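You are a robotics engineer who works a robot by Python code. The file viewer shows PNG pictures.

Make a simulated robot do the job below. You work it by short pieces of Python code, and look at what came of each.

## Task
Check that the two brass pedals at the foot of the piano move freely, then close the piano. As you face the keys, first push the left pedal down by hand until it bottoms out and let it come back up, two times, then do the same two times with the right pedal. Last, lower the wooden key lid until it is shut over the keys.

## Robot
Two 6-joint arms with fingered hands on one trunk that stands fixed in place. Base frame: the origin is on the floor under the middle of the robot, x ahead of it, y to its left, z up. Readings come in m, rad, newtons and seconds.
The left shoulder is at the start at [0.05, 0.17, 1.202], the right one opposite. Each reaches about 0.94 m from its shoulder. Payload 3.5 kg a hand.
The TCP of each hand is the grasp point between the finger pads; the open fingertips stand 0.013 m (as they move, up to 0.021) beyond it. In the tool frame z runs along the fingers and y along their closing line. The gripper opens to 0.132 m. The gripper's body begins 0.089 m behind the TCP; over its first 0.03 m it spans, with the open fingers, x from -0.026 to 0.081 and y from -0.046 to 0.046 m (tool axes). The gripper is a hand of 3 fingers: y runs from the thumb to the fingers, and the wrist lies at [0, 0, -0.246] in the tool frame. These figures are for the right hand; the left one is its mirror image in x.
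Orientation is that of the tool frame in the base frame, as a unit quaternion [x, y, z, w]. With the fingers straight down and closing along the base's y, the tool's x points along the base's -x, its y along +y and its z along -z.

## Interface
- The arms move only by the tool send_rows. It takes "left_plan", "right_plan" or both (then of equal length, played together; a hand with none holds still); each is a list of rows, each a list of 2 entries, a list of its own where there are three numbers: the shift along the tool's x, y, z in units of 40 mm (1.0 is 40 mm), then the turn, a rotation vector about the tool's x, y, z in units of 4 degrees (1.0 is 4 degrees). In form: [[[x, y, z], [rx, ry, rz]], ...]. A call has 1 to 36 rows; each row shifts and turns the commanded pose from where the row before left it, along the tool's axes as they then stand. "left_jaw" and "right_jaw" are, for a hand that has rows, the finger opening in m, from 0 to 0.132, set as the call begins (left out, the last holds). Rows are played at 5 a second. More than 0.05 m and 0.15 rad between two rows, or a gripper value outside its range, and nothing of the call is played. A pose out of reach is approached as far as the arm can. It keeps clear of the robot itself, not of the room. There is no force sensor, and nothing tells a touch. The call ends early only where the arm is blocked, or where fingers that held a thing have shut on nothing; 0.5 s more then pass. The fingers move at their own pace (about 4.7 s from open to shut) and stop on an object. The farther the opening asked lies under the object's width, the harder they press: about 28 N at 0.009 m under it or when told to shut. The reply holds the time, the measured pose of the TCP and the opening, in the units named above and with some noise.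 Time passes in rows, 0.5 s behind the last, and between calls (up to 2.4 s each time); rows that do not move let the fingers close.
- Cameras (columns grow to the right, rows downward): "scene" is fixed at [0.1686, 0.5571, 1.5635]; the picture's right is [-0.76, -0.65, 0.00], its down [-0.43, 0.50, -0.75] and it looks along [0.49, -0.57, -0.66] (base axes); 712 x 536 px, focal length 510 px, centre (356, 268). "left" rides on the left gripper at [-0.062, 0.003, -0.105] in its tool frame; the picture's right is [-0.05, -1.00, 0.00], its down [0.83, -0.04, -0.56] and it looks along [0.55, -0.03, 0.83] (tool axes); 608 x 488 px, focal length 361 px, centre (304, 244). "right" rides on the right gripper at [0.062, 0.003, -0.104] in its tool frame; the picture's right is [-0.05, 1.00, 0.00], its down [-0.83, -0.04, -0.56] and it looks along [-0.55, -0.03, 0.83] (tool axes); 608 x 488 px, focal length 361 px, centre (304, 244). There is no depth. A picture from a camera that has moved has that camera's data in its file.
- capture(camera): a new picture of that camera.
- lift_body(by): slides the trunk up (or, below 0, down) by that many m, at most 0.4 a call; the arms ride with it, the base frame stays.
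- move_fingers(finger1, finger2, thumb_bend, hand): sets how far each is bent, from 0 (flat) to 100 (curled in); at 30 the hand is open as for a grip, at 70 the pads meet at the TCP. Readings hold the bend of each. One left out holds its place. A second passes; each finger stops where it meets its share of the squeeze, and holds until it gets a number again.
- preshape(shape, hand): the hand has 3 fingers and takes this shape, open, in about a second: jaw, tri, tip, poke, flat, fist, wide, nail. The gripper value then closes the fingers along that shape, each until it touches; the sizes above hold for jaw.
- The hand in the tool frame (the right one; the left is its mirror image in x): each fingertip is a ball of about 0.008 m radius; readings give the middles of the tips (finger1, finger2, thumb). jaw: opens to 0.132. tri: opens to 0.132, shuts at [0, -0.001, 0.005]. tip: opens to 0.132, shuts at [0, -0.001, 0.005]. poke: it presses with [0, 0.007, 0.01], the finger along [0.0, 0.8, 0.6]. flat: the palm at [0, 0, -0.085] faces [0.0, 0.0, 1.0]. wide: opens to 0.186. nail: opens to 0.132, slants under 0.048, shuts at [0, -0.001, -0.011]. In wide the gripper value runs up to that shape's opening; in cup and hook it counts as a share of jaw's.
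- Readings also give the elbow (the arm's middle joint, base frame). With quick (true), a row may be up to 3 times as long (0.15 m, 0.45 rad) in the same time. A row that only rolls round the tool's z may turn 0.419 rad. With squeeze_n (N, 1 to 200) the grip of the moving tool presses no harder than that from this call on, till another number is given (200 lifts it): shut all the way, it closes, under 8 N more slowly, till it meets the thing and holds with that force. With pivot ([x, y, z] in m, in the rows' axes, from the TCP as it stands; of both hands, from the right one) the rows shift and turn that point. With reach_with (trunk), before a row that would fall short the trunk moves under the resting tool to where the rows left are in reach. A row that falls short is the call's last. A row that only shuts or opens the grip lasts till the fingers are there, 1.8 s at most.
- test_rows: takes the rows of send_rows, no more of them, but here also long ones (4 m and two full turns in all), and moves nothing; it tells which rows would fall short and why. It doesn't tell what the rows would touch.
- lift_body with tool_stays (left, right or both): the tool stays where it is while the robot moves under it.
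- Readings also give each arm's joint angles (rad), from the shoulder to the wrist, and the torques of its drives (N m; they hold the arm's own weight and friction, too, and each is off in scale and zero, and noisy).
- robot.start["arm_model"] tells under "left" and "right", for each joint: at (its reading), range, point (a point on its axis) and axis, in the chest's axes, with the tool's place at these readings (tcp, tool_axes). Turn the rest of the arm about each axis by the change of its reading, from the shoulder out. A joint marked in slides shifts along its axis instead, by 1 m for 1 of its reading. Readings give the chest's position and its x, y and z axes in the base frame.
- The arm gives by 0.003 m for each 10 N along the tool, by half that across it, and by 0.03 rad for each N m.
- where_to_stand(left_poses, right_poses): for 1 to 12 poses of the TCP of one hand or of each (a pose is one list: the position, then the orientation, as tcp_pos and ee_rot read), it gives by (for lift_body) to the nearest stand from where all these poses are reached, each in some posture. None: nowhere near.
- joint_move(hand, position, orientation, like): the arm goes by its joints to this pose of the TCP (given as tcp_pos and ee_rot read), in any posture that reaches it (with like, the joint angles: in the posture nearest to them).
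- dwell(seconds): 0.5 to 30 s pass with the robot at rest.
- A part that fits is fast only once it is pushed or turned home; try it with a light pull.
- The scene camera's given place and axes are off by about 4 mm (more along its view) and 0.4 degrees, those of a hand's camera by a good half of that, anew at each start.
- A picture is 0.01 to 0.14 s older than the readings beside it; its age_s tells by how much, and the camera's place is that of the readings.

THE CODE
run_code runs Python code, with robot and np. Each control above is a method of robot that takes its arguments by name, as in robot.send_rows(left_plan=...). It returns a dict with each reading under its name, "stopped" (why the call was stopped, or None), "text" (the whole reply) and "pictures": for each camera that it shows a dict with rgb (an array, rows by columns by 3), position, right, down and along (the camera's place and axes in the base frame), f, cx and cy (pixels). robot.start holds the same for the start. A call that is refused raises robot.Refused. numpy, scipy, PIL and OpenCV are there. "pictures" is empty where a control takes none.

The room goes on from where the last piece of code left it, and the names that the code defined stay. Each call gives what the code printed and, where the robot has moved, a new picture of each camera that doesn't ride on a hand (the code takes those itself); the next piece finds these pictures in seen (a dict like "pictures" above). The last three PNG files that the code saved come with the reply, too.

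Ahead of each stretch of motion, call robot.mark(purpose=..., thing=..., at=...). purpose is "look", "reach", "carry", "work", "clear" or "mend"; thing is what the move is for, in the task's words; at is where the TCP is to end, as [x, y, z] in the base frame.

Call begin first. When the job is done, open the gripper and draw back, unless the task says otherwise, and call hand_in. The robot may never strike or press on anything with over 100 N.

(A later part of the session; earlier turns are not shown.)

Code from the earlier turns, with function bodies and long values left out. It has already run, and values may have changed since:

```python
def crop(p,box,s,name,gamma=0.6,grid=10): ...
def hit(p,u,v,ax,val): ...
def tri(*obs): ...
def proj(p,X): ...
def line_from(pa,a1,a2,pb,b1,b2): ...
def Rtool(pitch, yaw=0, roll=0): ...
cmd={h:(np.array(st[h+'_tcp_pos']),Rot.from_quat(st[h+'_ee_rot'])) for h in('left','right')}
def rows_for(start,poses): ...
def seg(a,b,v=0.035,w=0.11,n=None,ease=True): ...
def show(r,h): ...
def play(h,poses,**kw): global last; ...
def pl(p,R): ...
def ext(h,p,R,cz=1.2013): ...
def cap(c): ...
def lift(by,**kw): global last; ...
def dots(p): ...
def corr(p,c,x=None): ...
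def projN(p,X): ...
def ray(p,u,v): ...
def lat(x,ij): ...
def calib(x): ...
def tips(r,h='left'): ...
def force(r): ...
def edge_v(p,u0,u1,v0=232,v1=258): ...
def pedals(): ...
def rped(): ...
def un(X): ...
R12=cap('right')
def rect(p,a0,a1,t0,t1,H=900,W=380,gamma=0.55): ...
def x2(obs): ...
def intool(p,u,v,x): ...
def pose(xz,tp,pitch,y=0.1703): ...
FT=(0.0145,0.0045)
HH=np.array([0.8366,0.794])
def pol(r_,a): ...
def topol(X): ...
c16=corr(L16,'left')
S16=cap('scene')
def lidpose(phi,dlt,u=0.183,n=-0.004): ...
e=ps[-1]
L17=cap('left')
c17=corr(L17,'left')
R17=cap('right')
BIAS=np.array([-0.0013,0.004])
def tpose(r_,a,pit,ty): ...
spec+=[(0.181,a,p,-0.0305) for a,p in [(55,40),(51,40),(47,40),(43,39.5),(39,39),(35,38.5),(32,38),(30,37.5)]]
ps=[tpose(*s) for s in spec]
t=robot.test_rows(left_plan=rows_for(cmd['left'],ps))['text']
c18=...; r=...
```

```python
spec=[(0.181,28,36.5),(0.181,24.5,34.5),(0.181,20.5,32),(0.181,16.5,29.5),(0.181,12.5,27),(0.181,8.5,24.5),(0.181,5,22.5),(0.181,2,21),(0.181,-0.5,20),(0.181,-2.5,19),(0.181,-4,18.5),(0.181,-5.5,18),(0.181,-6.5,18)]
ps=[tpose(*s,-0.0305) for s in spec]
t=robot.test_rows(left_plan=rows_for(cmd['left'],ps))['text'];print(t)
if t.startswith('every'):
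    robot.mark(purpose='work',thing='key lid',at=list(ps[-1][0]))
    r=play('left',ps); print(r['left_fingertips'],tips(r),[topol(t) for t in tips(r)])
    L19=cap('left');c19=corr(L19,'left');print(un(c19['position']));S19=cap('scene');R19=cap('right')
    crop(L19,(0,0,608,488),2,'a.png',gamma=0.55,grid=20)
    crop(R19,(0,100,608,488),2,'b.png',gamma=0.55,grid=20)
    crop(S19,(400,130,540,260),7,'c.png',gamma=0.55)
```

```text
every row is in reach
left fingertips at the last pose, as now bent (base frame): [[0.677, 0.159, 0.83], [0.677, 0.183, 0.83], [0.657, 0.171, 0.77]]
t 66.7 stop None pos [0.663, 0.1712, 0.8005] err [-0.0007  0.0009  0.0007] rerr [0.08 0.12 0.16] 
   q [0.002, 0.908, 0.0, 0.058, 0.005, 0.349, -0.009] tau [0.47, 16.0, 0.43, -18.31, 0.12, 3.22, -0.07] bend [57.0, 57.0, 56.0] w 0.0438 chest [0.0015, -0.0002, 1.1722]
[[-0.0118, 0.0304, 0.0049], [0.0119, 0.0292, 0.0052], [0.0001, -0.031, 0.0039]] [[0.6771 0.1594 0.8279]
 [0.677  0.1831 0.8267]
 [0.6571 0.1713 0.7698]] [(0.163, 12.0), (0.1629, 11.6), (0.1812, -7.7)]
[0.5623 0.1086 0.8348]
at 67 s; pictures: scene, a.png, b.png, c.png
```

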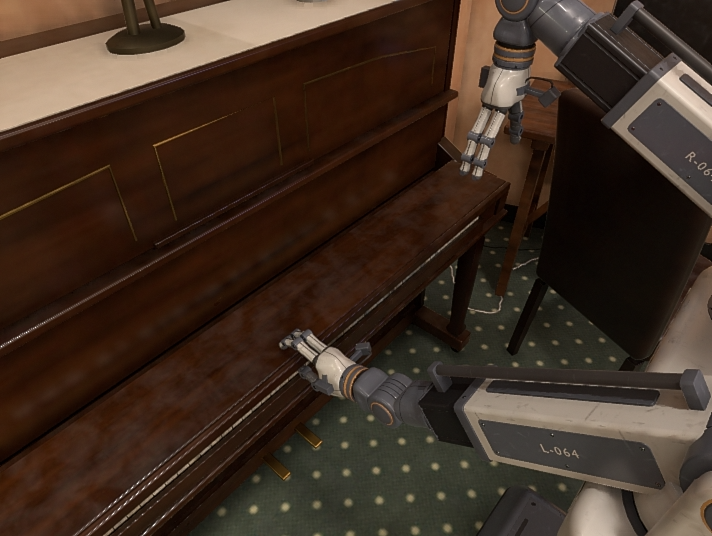

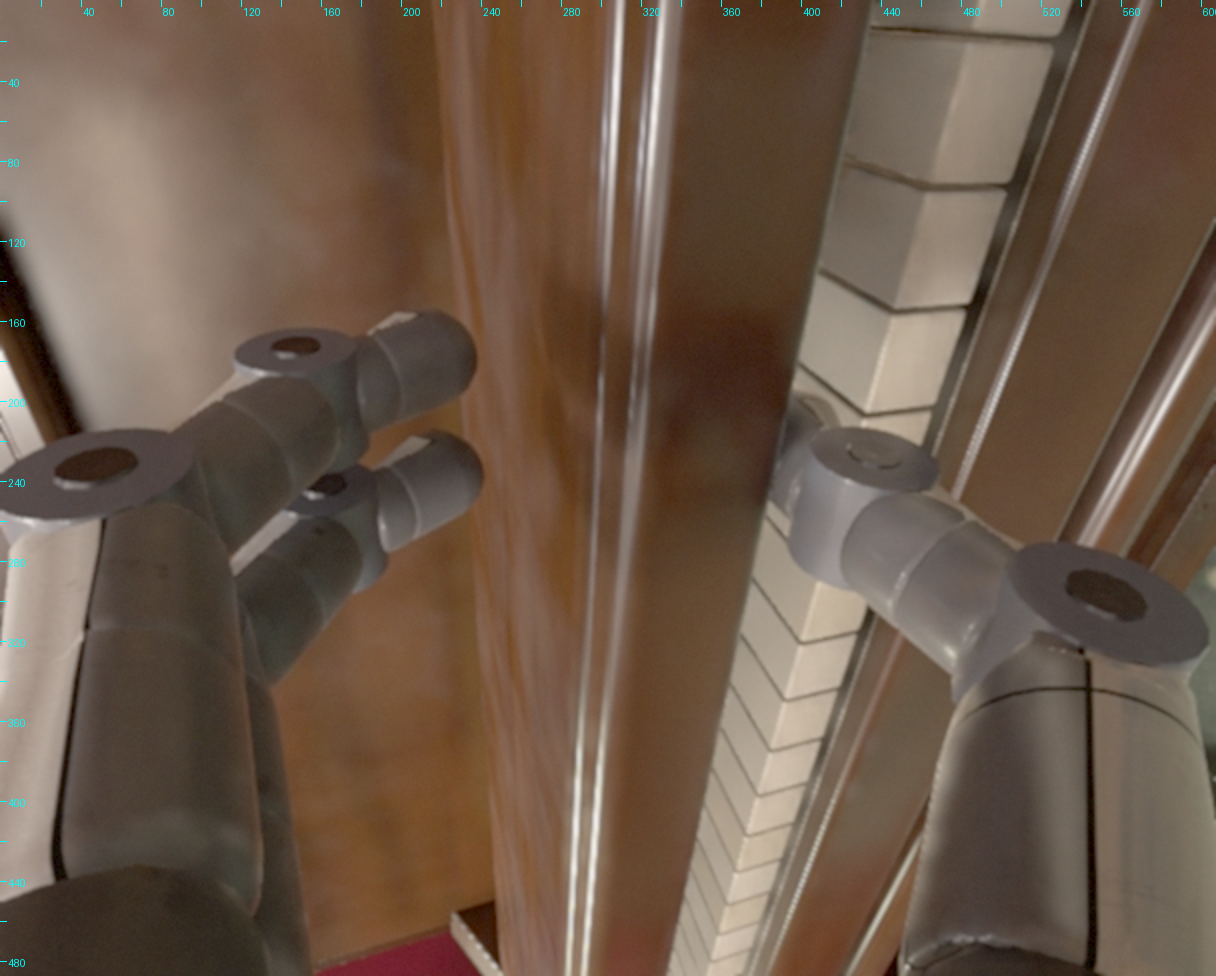

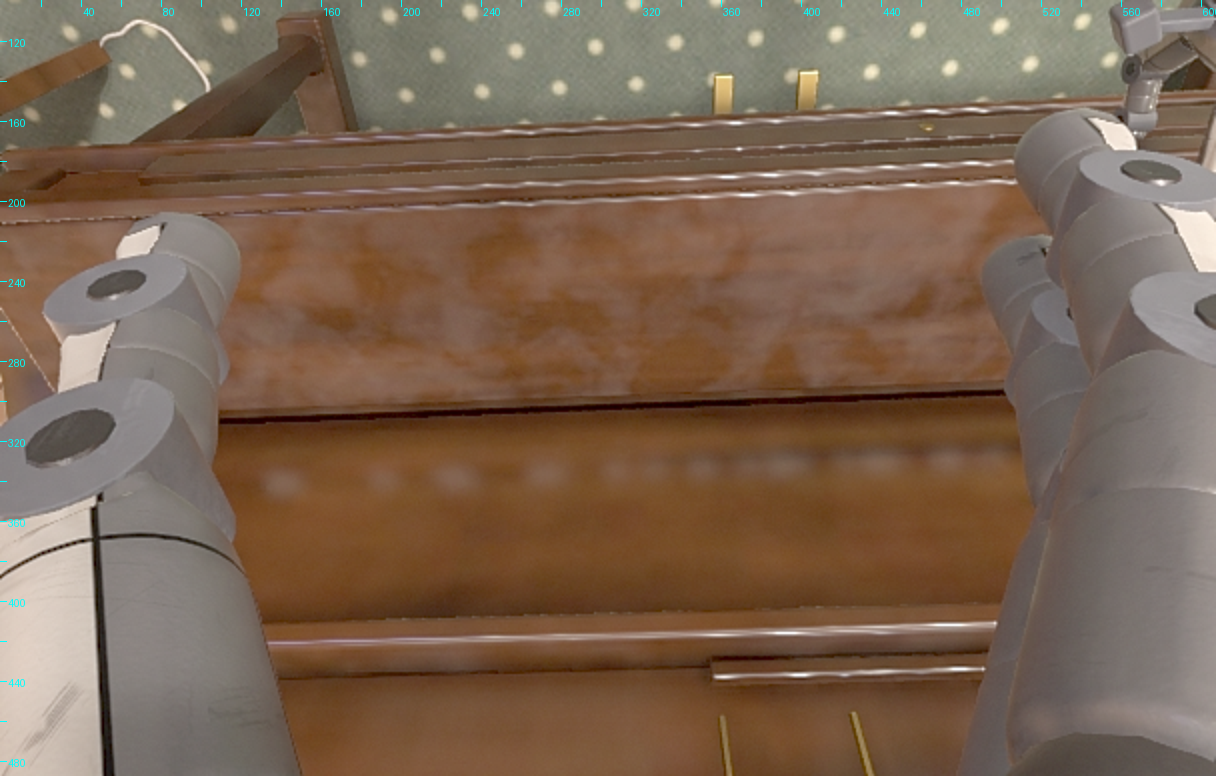

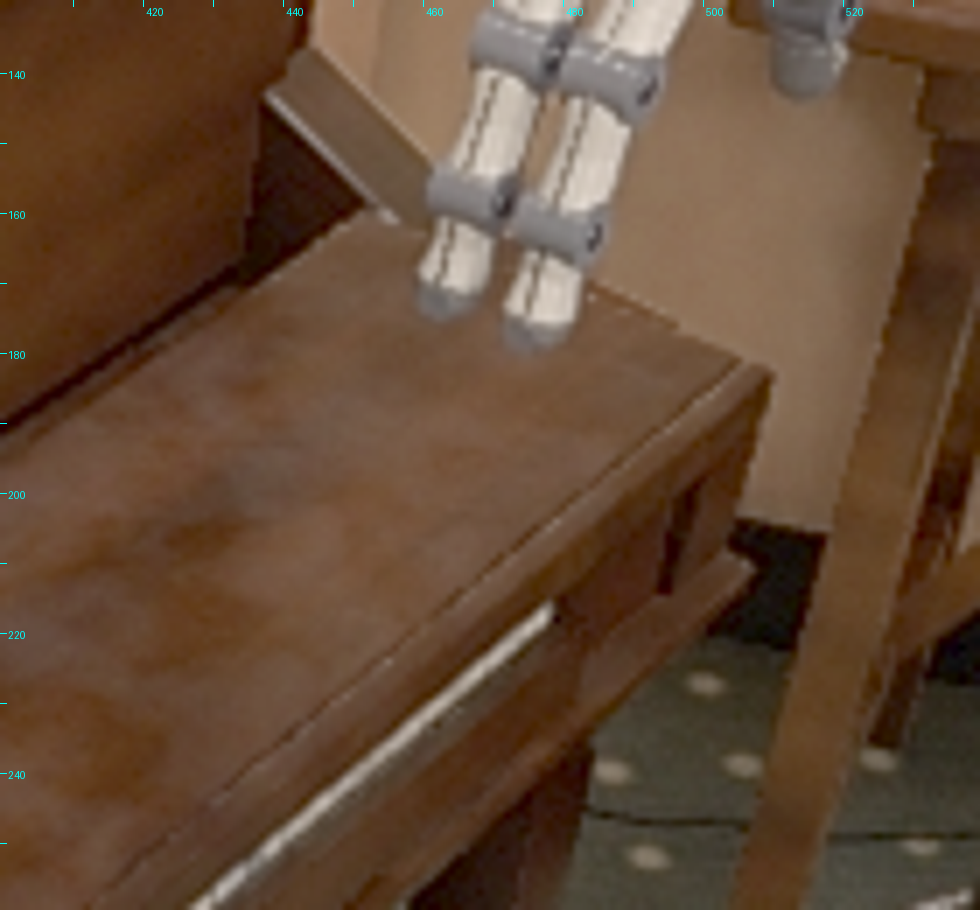

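```python
print('key top',[un(x) for x in line_from(c19,(480,18),(393,348),c18,(572,125),(509,264))])
print('slip hl',[un(x) for x in line_from(c19,(568,10),(478,248),c18,(606,140),(550,245))])
BIAS=np.array([-0.0007,0.0005])
def tp2(x,z,pit): return pose(np.array([x,z])-BIAS,(-0.0305,0.004),pit)
ps=[tp2(0.6575,0.766,17.5),tp2(0.658,0.762,17),tp2(0.658,0.758,17),tp2(0.6585,0.754,17),tp2(0.6585,0.751,17)]
t=robot.test_rows(left_plan=rows_for(cmd['left'],ps))['text'];print(t)
if t.startswith('every'):
    robot.mark(purpose='work',thing='key lid',at=list(ps[-1][0]))
    r=play('left',ps); print(r['left_fingertips'],tips(r),[topol(t) for t in tips(r)])
    L20=cap('left');c20=corr(L20,'left');print(un(c20['position']));S20=cap('scene');R20=cap('right')
    crop(L20,(0,0,608,488),2,'a.png',gamma=0.55,grid=20)
    crop(S20,(400,130,540,260),7,'c.png',gamma=0.55)
```

```text
normals [0.6529 0.0032 0.7574] [ 0.9644 -0.0046  0.2643]
key top [array([ 0.6784, -0.3   ,  0.7402]), array([0.6775, 0.    , 0.737 ]), array([0.6766, 0.3   , 0.7337])]
  normals [0.7637 0.0001 0.6456] [ 0.9808 -0.0166  0.1942]
slip hl [array([ 0.6582, -0.3   ,  0.7265]), array([0.6617, 0.    , 0.7186]), array([0.6651, 0.3   , 0.7106])]
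every row is in reach
left fingertips at the last pose, as now bent (base frame): [[0.677, 0.159, 0.811], [0.677, 0.183, 0.811], [0.659, 0.171, 0.753]]
t 68.2 stop None pos [0.663, 0.1708, 0.7854] err [-0.0013  0.0005  0.0046] rerr [ 0.24 -0.2   0.08] 
   q [0.002, 0.874, 0.0, 0.072, 0.002, 0.401, -0.005] tau [0.01, 9.64, 0.39, -15.26, 0.06, 0.79, -0.02] bend [57.0, 57.0, 57.0] w 0.0436 chest [0.0011, -0.0003, 1.1722]
[[-0.0118, 0.0304, 0.0049], [0.0119, 0.0292, 0.0052], [0.0002, -0.0299, 0.0043]] [[0.6765 0.1589 0.813 ]
 [0.6764 0.1826 0.8119]
 [0.6585 0.1711 0.7555]] [(0.1612, 6.8), (0.1612, 6.4), (0.1822, -12.2)]
[0.5632 0.1099 0.818 ]
at 68 s; pictures: scene, a.png, c.png
```

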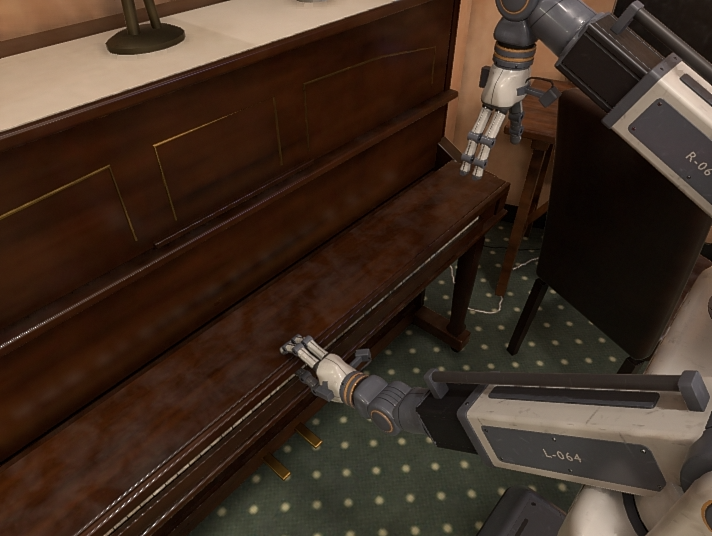

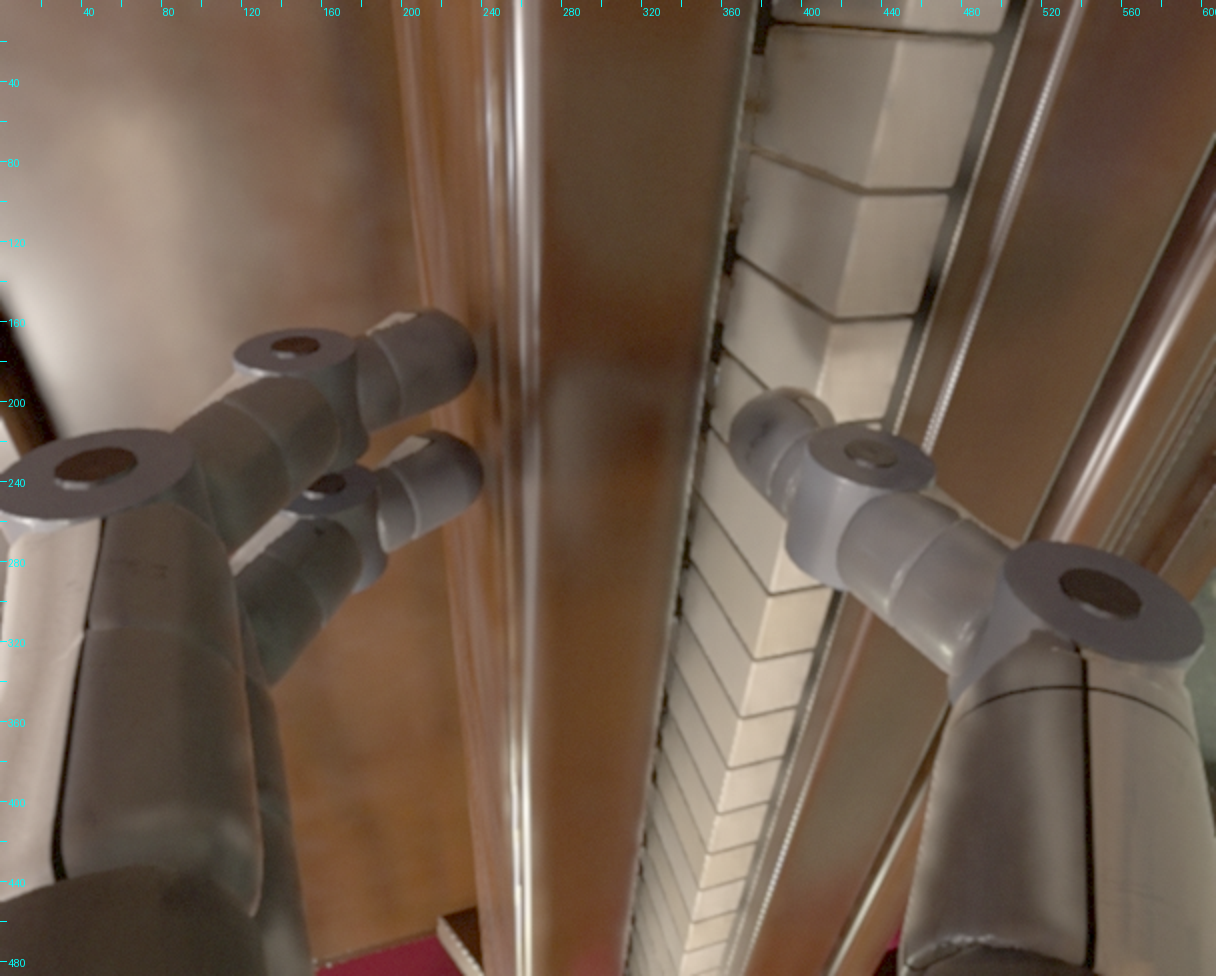

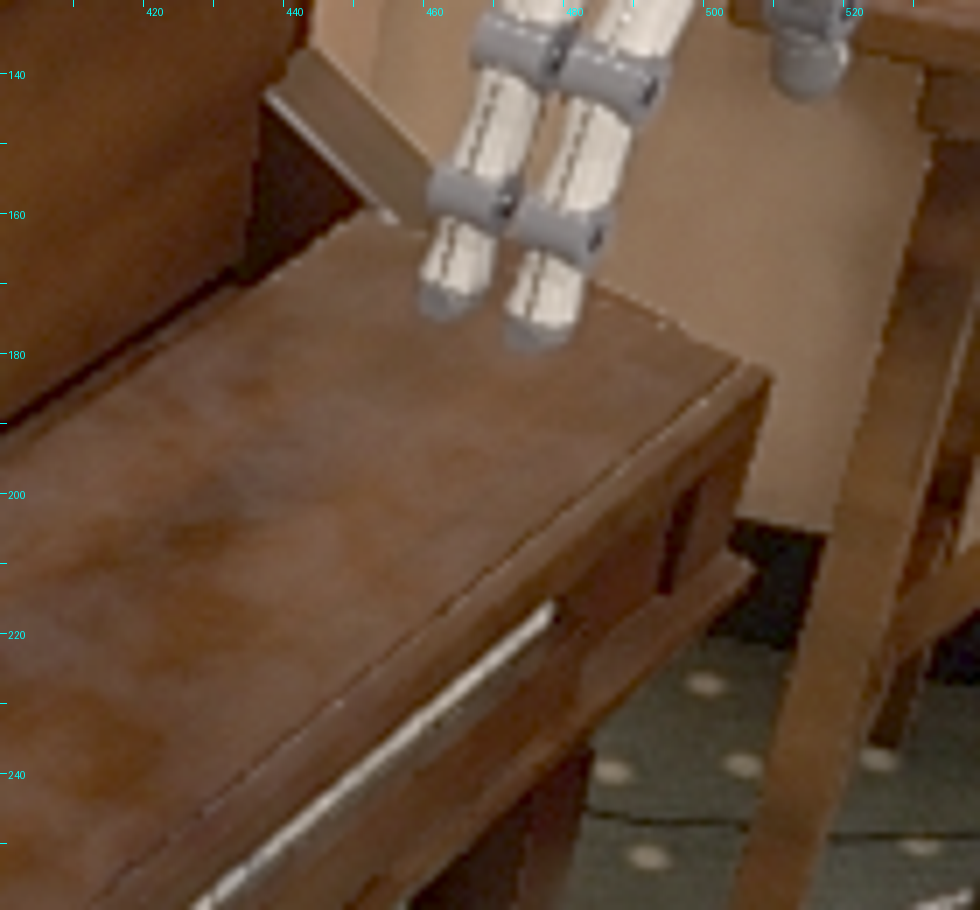

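```python
R21=cap('right');L21=cap('left')
def prof(p,u0=260,u1=280,v0=160,v1=215):
    g=p['rgb'].astype(float).mean(2)[v0:v1,u0:u1].mean(1)
    out=[]
    for i in range(1,len(g)-1):
        if g[i]>g[i-1] and g[i]>g[i+1] and g[i]>np.median(g)*1.4: out.append(round(v0+i+0.5*(g[i-1]-g[i+1])/(g[i-1]-2*g[i]+g[i+1]),2))
    return out
for p in (R19,R20,R21): print(prof(p))
print('lip bottom',un(hit(c19,418,100,0,0.647)),un(hit(c20,364,100,0,0.647)))
print('top hl',un(hit(c19,322,100,0,0.647)),un(hit(c20,260,100,0,0.647)))
print('back',un(hit(c19,224,100,0,0.835)),un(hit(c20,206,100,0,0.835)))
crop(np.hstack([L20['rgb'][:,150:500],L21['rgb'][:,150:500]]),(0,0,700,488),2,'a.png',gamma=0.55,grid=20)
crop(np.vstack([R12['rgb'][160:320,0:200],R21['rgb'][160:320,0:200]]),(0,0,200,320),4,'b.png',gamma=0.55,grid=20)
```

```text
[np.float64(160.6), np.float64(165.18), np.float64(178.15), np.float64(191.37), np.float64(201.38)]
[np.float64(160.72), np.float64(165.39), np.float64(191.36), np.float64(201.48)]
[np.float64(160.72), np.float64(165.4), np.float64(191.36), np.float64(201.48)]
lip bottom [0.6463 0.1287 0.7749] [0.6463 0.1291 0.7763]
top hl [0.6463 0.1279 0.8017] [0.6463 0.1285 0.8018]
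back [0.8339 0.169  0.8021] [0.8339 0.1695 0.8033]
at 68 s; pictures: a.png, b.png
```

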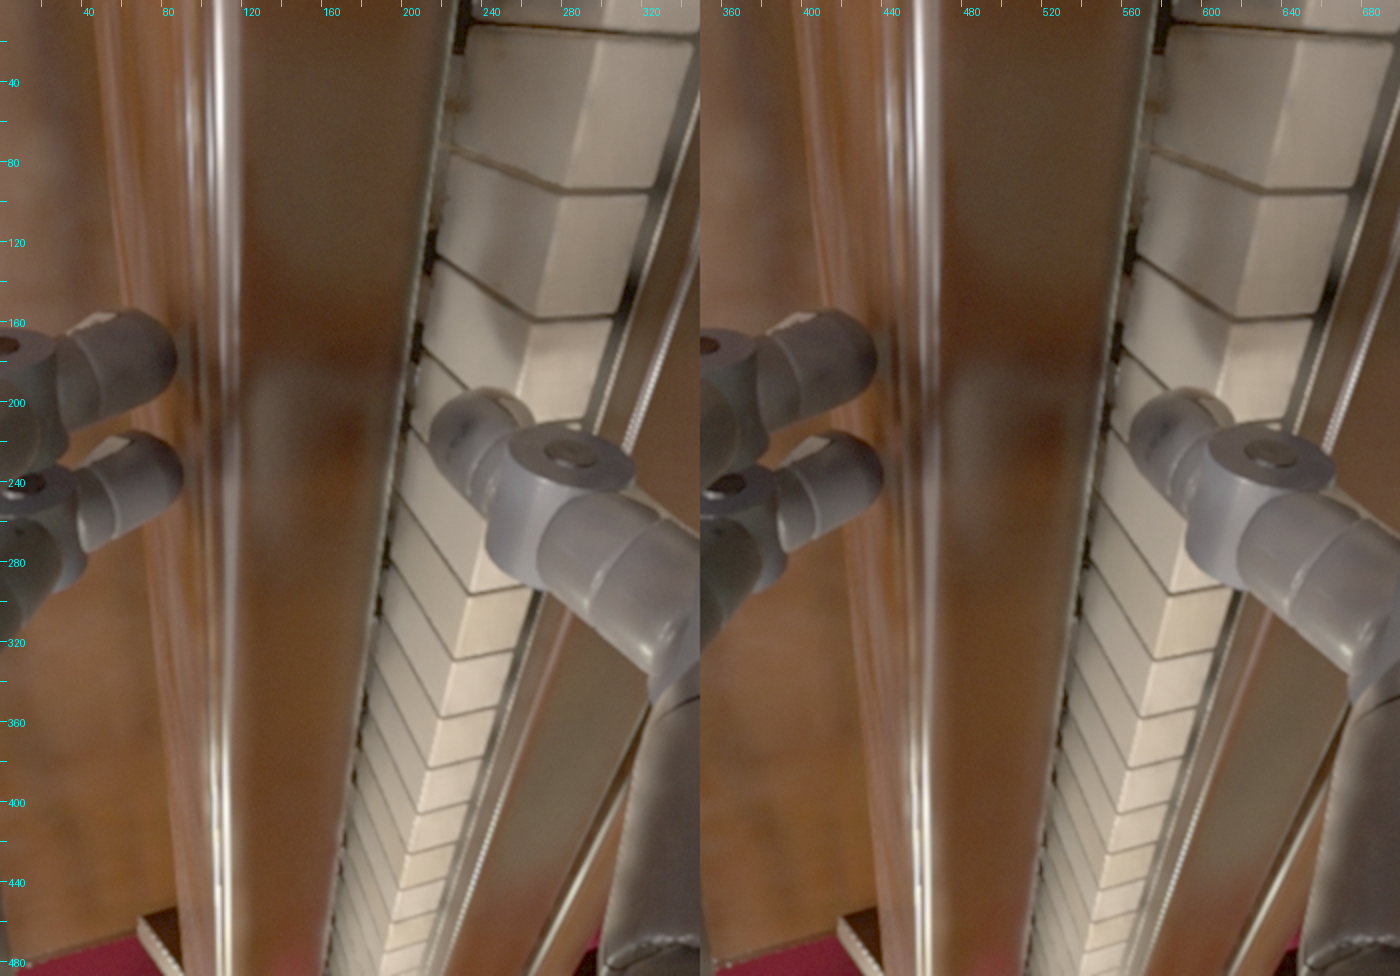

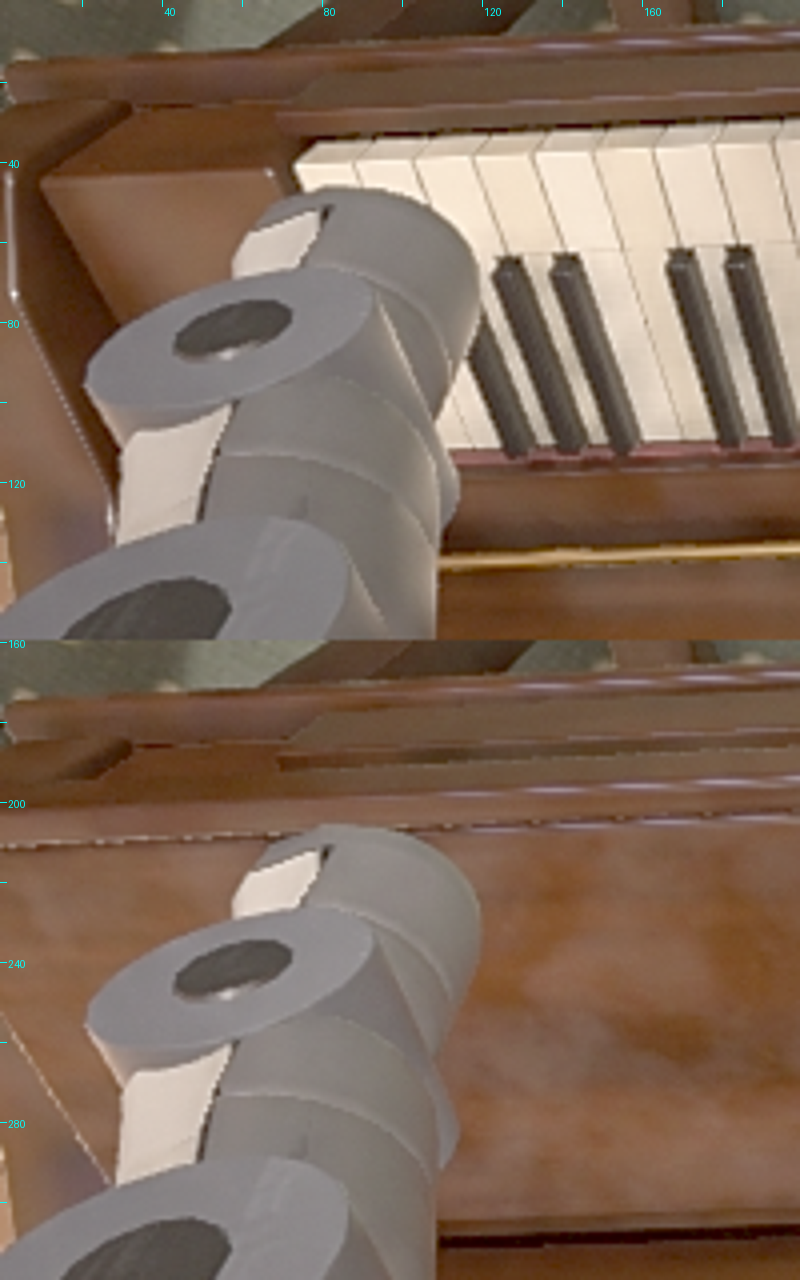

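```python
wp=[(0.659,0.786,18),(0.646,0.788,21),(0.631,0.791,26),(0.617,0.798,33),(0.604,0.811,41),(0.592,0.829,49),(0.580,0.851,57),(0.568,0.876,65),(0.557,0.900,72),(0.549,0.918,77),(0.545,0.927,80)]
ps=[(np.array([x,0.1703,z]),Rtool(p,0,90)) for x,z,p in wp]
print([ext('left',*p,1.1717)[:2] for p in ps])
t=robot.test_rows(left_plan=rows_for(cmd['left'],ps))['text'];print(t)
if t.startswith('every'):
    robot.mark(purpose='clear',thing='key lid',at=list(ps[-1][0]))
    r=play('left',ps,left_jaw=0.132); print(tips(r))
    R22=cap('right');S22=cap('scene');print(prof(R22))
    crop(R22,(0,0,608,488),2,'a.png',gamma=0.6,grid=20)
    crop(S22,(0,0,712,536),2,'b.png',gamma=0.6,grid=20)
```

```text
[(np.float64(0.0669), np.float64(-39.6)), (np.float64(0.0512), np.float64(-38.9)), (np.float64(0.0322), np.float64(-37.2)), (np.float64(0.0136), np.float64(-33.7)), (np.float64(-0.0007), np.float64(-28.5)), (np.float64(-0.0078), np.float64(-22.5)), (np.float64(-0.0073), np.float64(-16.2)), (np.float64(0.0008), np.float64(-10.0)), (np.float64(0.0131), np.float64(-5.1)), (np.float64(0.0244), np.float64(-1.9)), (np.float64(0.0328), np.float64(-0.4))]
left hand would fall short: row 5, 6, 7, 8, 9, 10, 11 (row 5: joint 3 at its end (1 is at the shoulder); short by 0.01 m and 0.07 rad; another posture of the arm reaches the last pose; with reach_with the robot looks for a place from which the rows are in reach)
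left fingertips at the last pose, as now bent (base frame): [[0.575, 0.159, 0.93], [0.575, 0.183, 0.93], [0.515, 0.171, 0.921]]
at 68 s; pictures: scene
```

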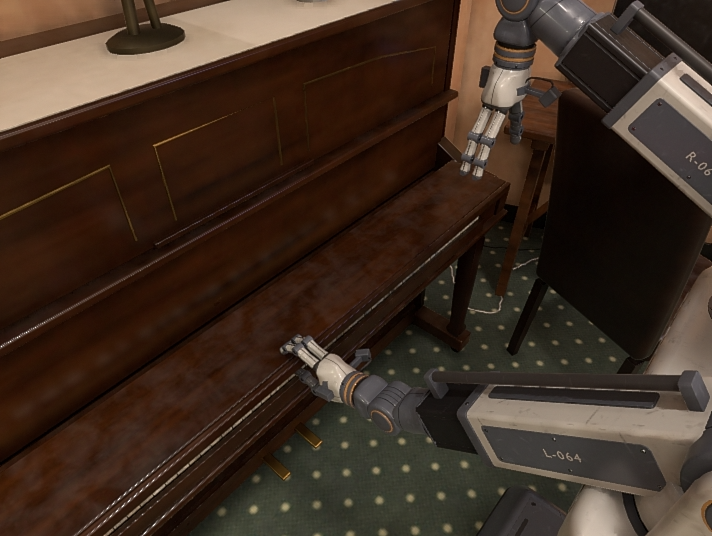

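```python
wp=[(0.659,0.786,18),(0.647,0.788,21),(0.634,0.791,26),(0.625,0.798,33),(0.621,0.811,41),(0.618,0.829,49),(0.608,0.851,57),(0.592,0.876,65),(0.572,0.900,72),(0.555,0.918,77),(0.545,0.927,80)]
ps=[(np.array([x,0.1703,z]),Rtool(p,0,90)) for x,z,p in wp]
print([float(ext('left',*p,1.1717)[0]) for p in ps])
print([(p+R.apply([0,-0.030-0.002*i,0.004]))[[0,2]] for i,(p,R) in enumerate(ps)])
t=robot.test_rows(left_plan=rows_for(cmd['left'],ps))['text'];print(t)
if t.startswith('every'):
    robot.mark(purpose='clear',thing='key lid',at=list(ps[-1][0]))
    r=play('left',ps,left_jaw=0.132); print(tips(r))
    R22=cap('right');S22=cap('scene');print(prof(R22))
    crop(R22,(0,0,608,488),2,'a.png',gamma=0.6,grid=20)
    crop(S22,(0,0,712,536),2,'b.png',gamma=0.6,grid=20)
```

```text
[0.0669, 0.052, 0.0346, 0.0203, 0.0143, 0.0163, 0.0196, 0.0245, 0.0281, 0.0304, 0.0328]
[array([0.6535, 0.7562]), array([0.6393, 0.7567]), array([0.6227, 0.7587]), array([0.6087, 0.7656]), array([0.5991, 0.7797]), array([0.5904, 0.7997]), array([0.575 , 0.8248]), array([0.5538, 0.8538]), array([0.5295, 0.882 ]), array([0.5091, 0.9033]), array([0.4965, 0.9144])]
every row is in reach
left fingertips at the last pose, as now bent (base frame): [[0.575, 0.159, 0.93], [0.575, 0.183, 0.93], [0.515, 0.171, 0.921]]
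t 70.9 stop None pos [0.5441, 0.1703, 0.9301] err [-0.0009  0.      0.0031] rerr [ 0.01  0.1  -0.08] 
   q [0.0, 1.576, 0.0, 0.03, 0.0, -1.4, -0.002] tau [-0.12, 9.96, 0.32, 0.18, 0.06, 0.09, 0.0] bend [30.0, 30.0, 30.0] w 0.1313 chest [0.0012, -0.0003, 1.1722]
[[0.6168 0.1574 0.9379]
 [0.6178 0.1829 0.9378]
 [0.4707 0.1709 0.9134]]
[np.float64(160.7), np.float64(165.4), np.float64(191.37), np.float64(201.35)]
at 71 s; pictures: scene, a.png, b.png
```

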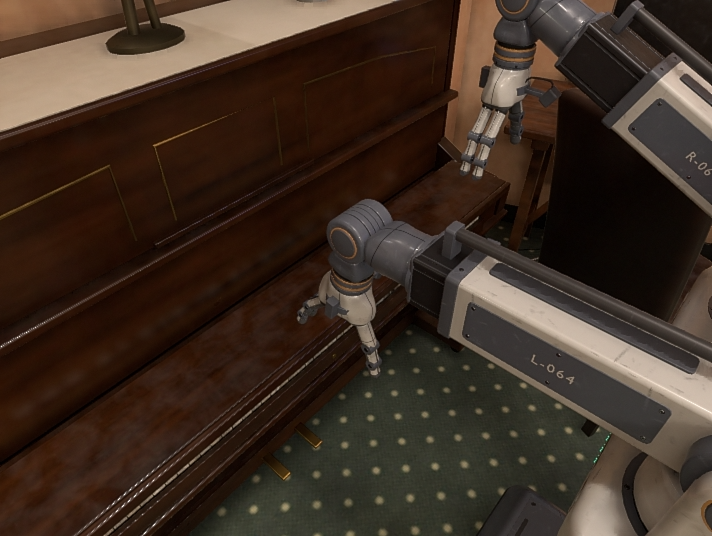

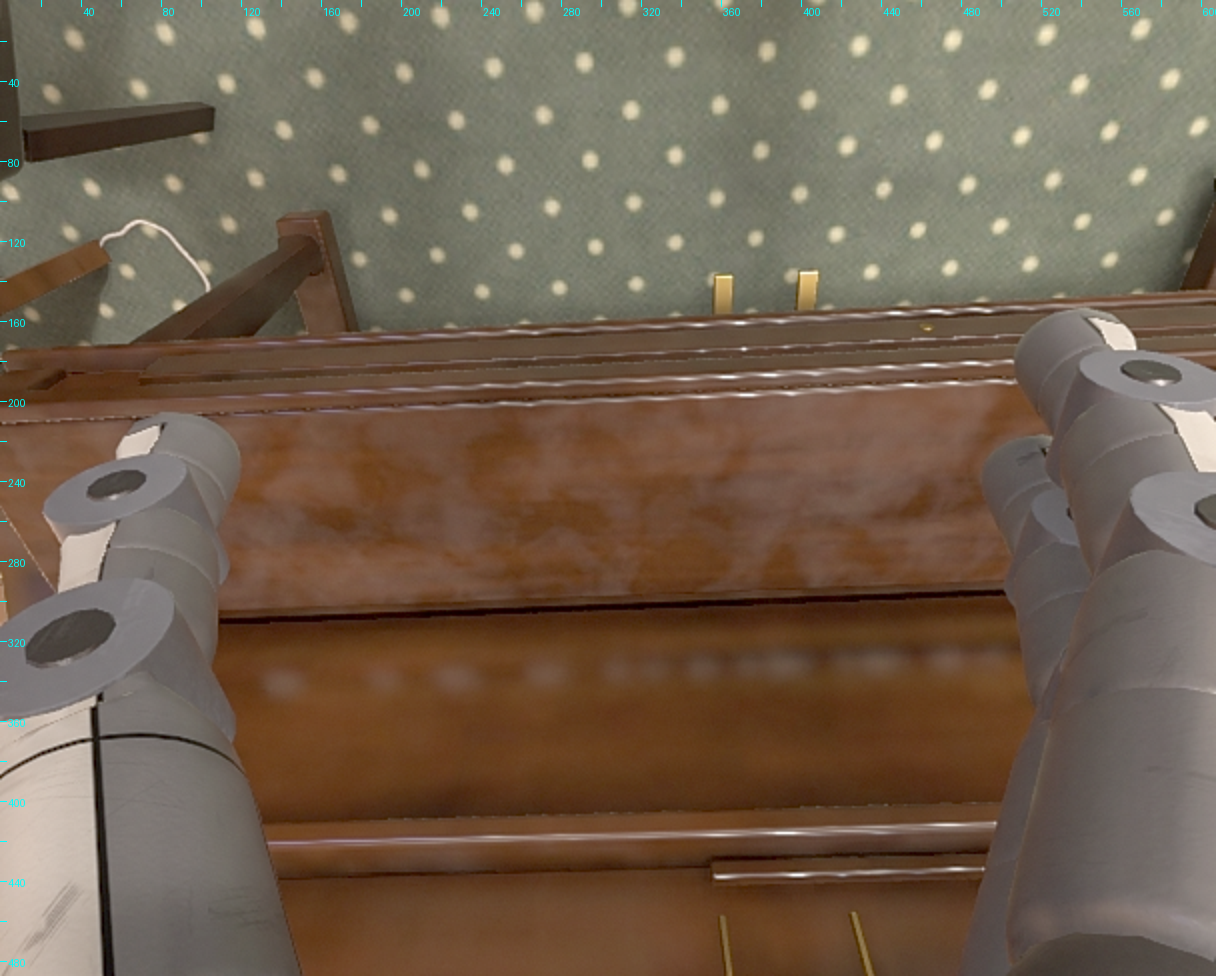

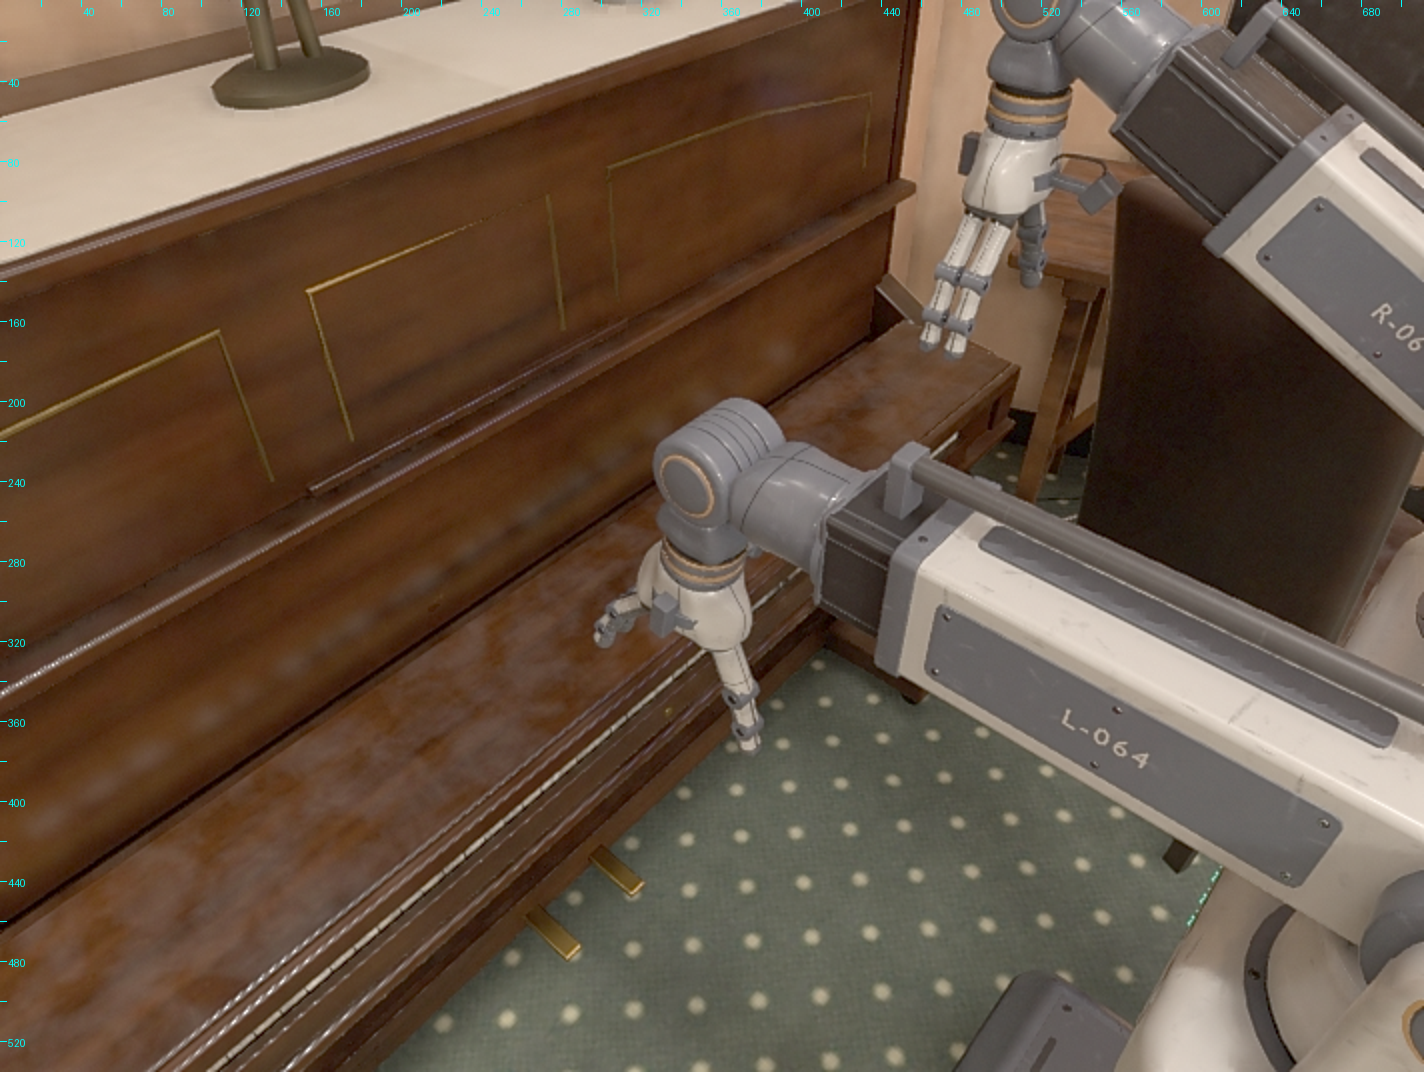

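Request:
hand_in()

```text
Handed in.
```

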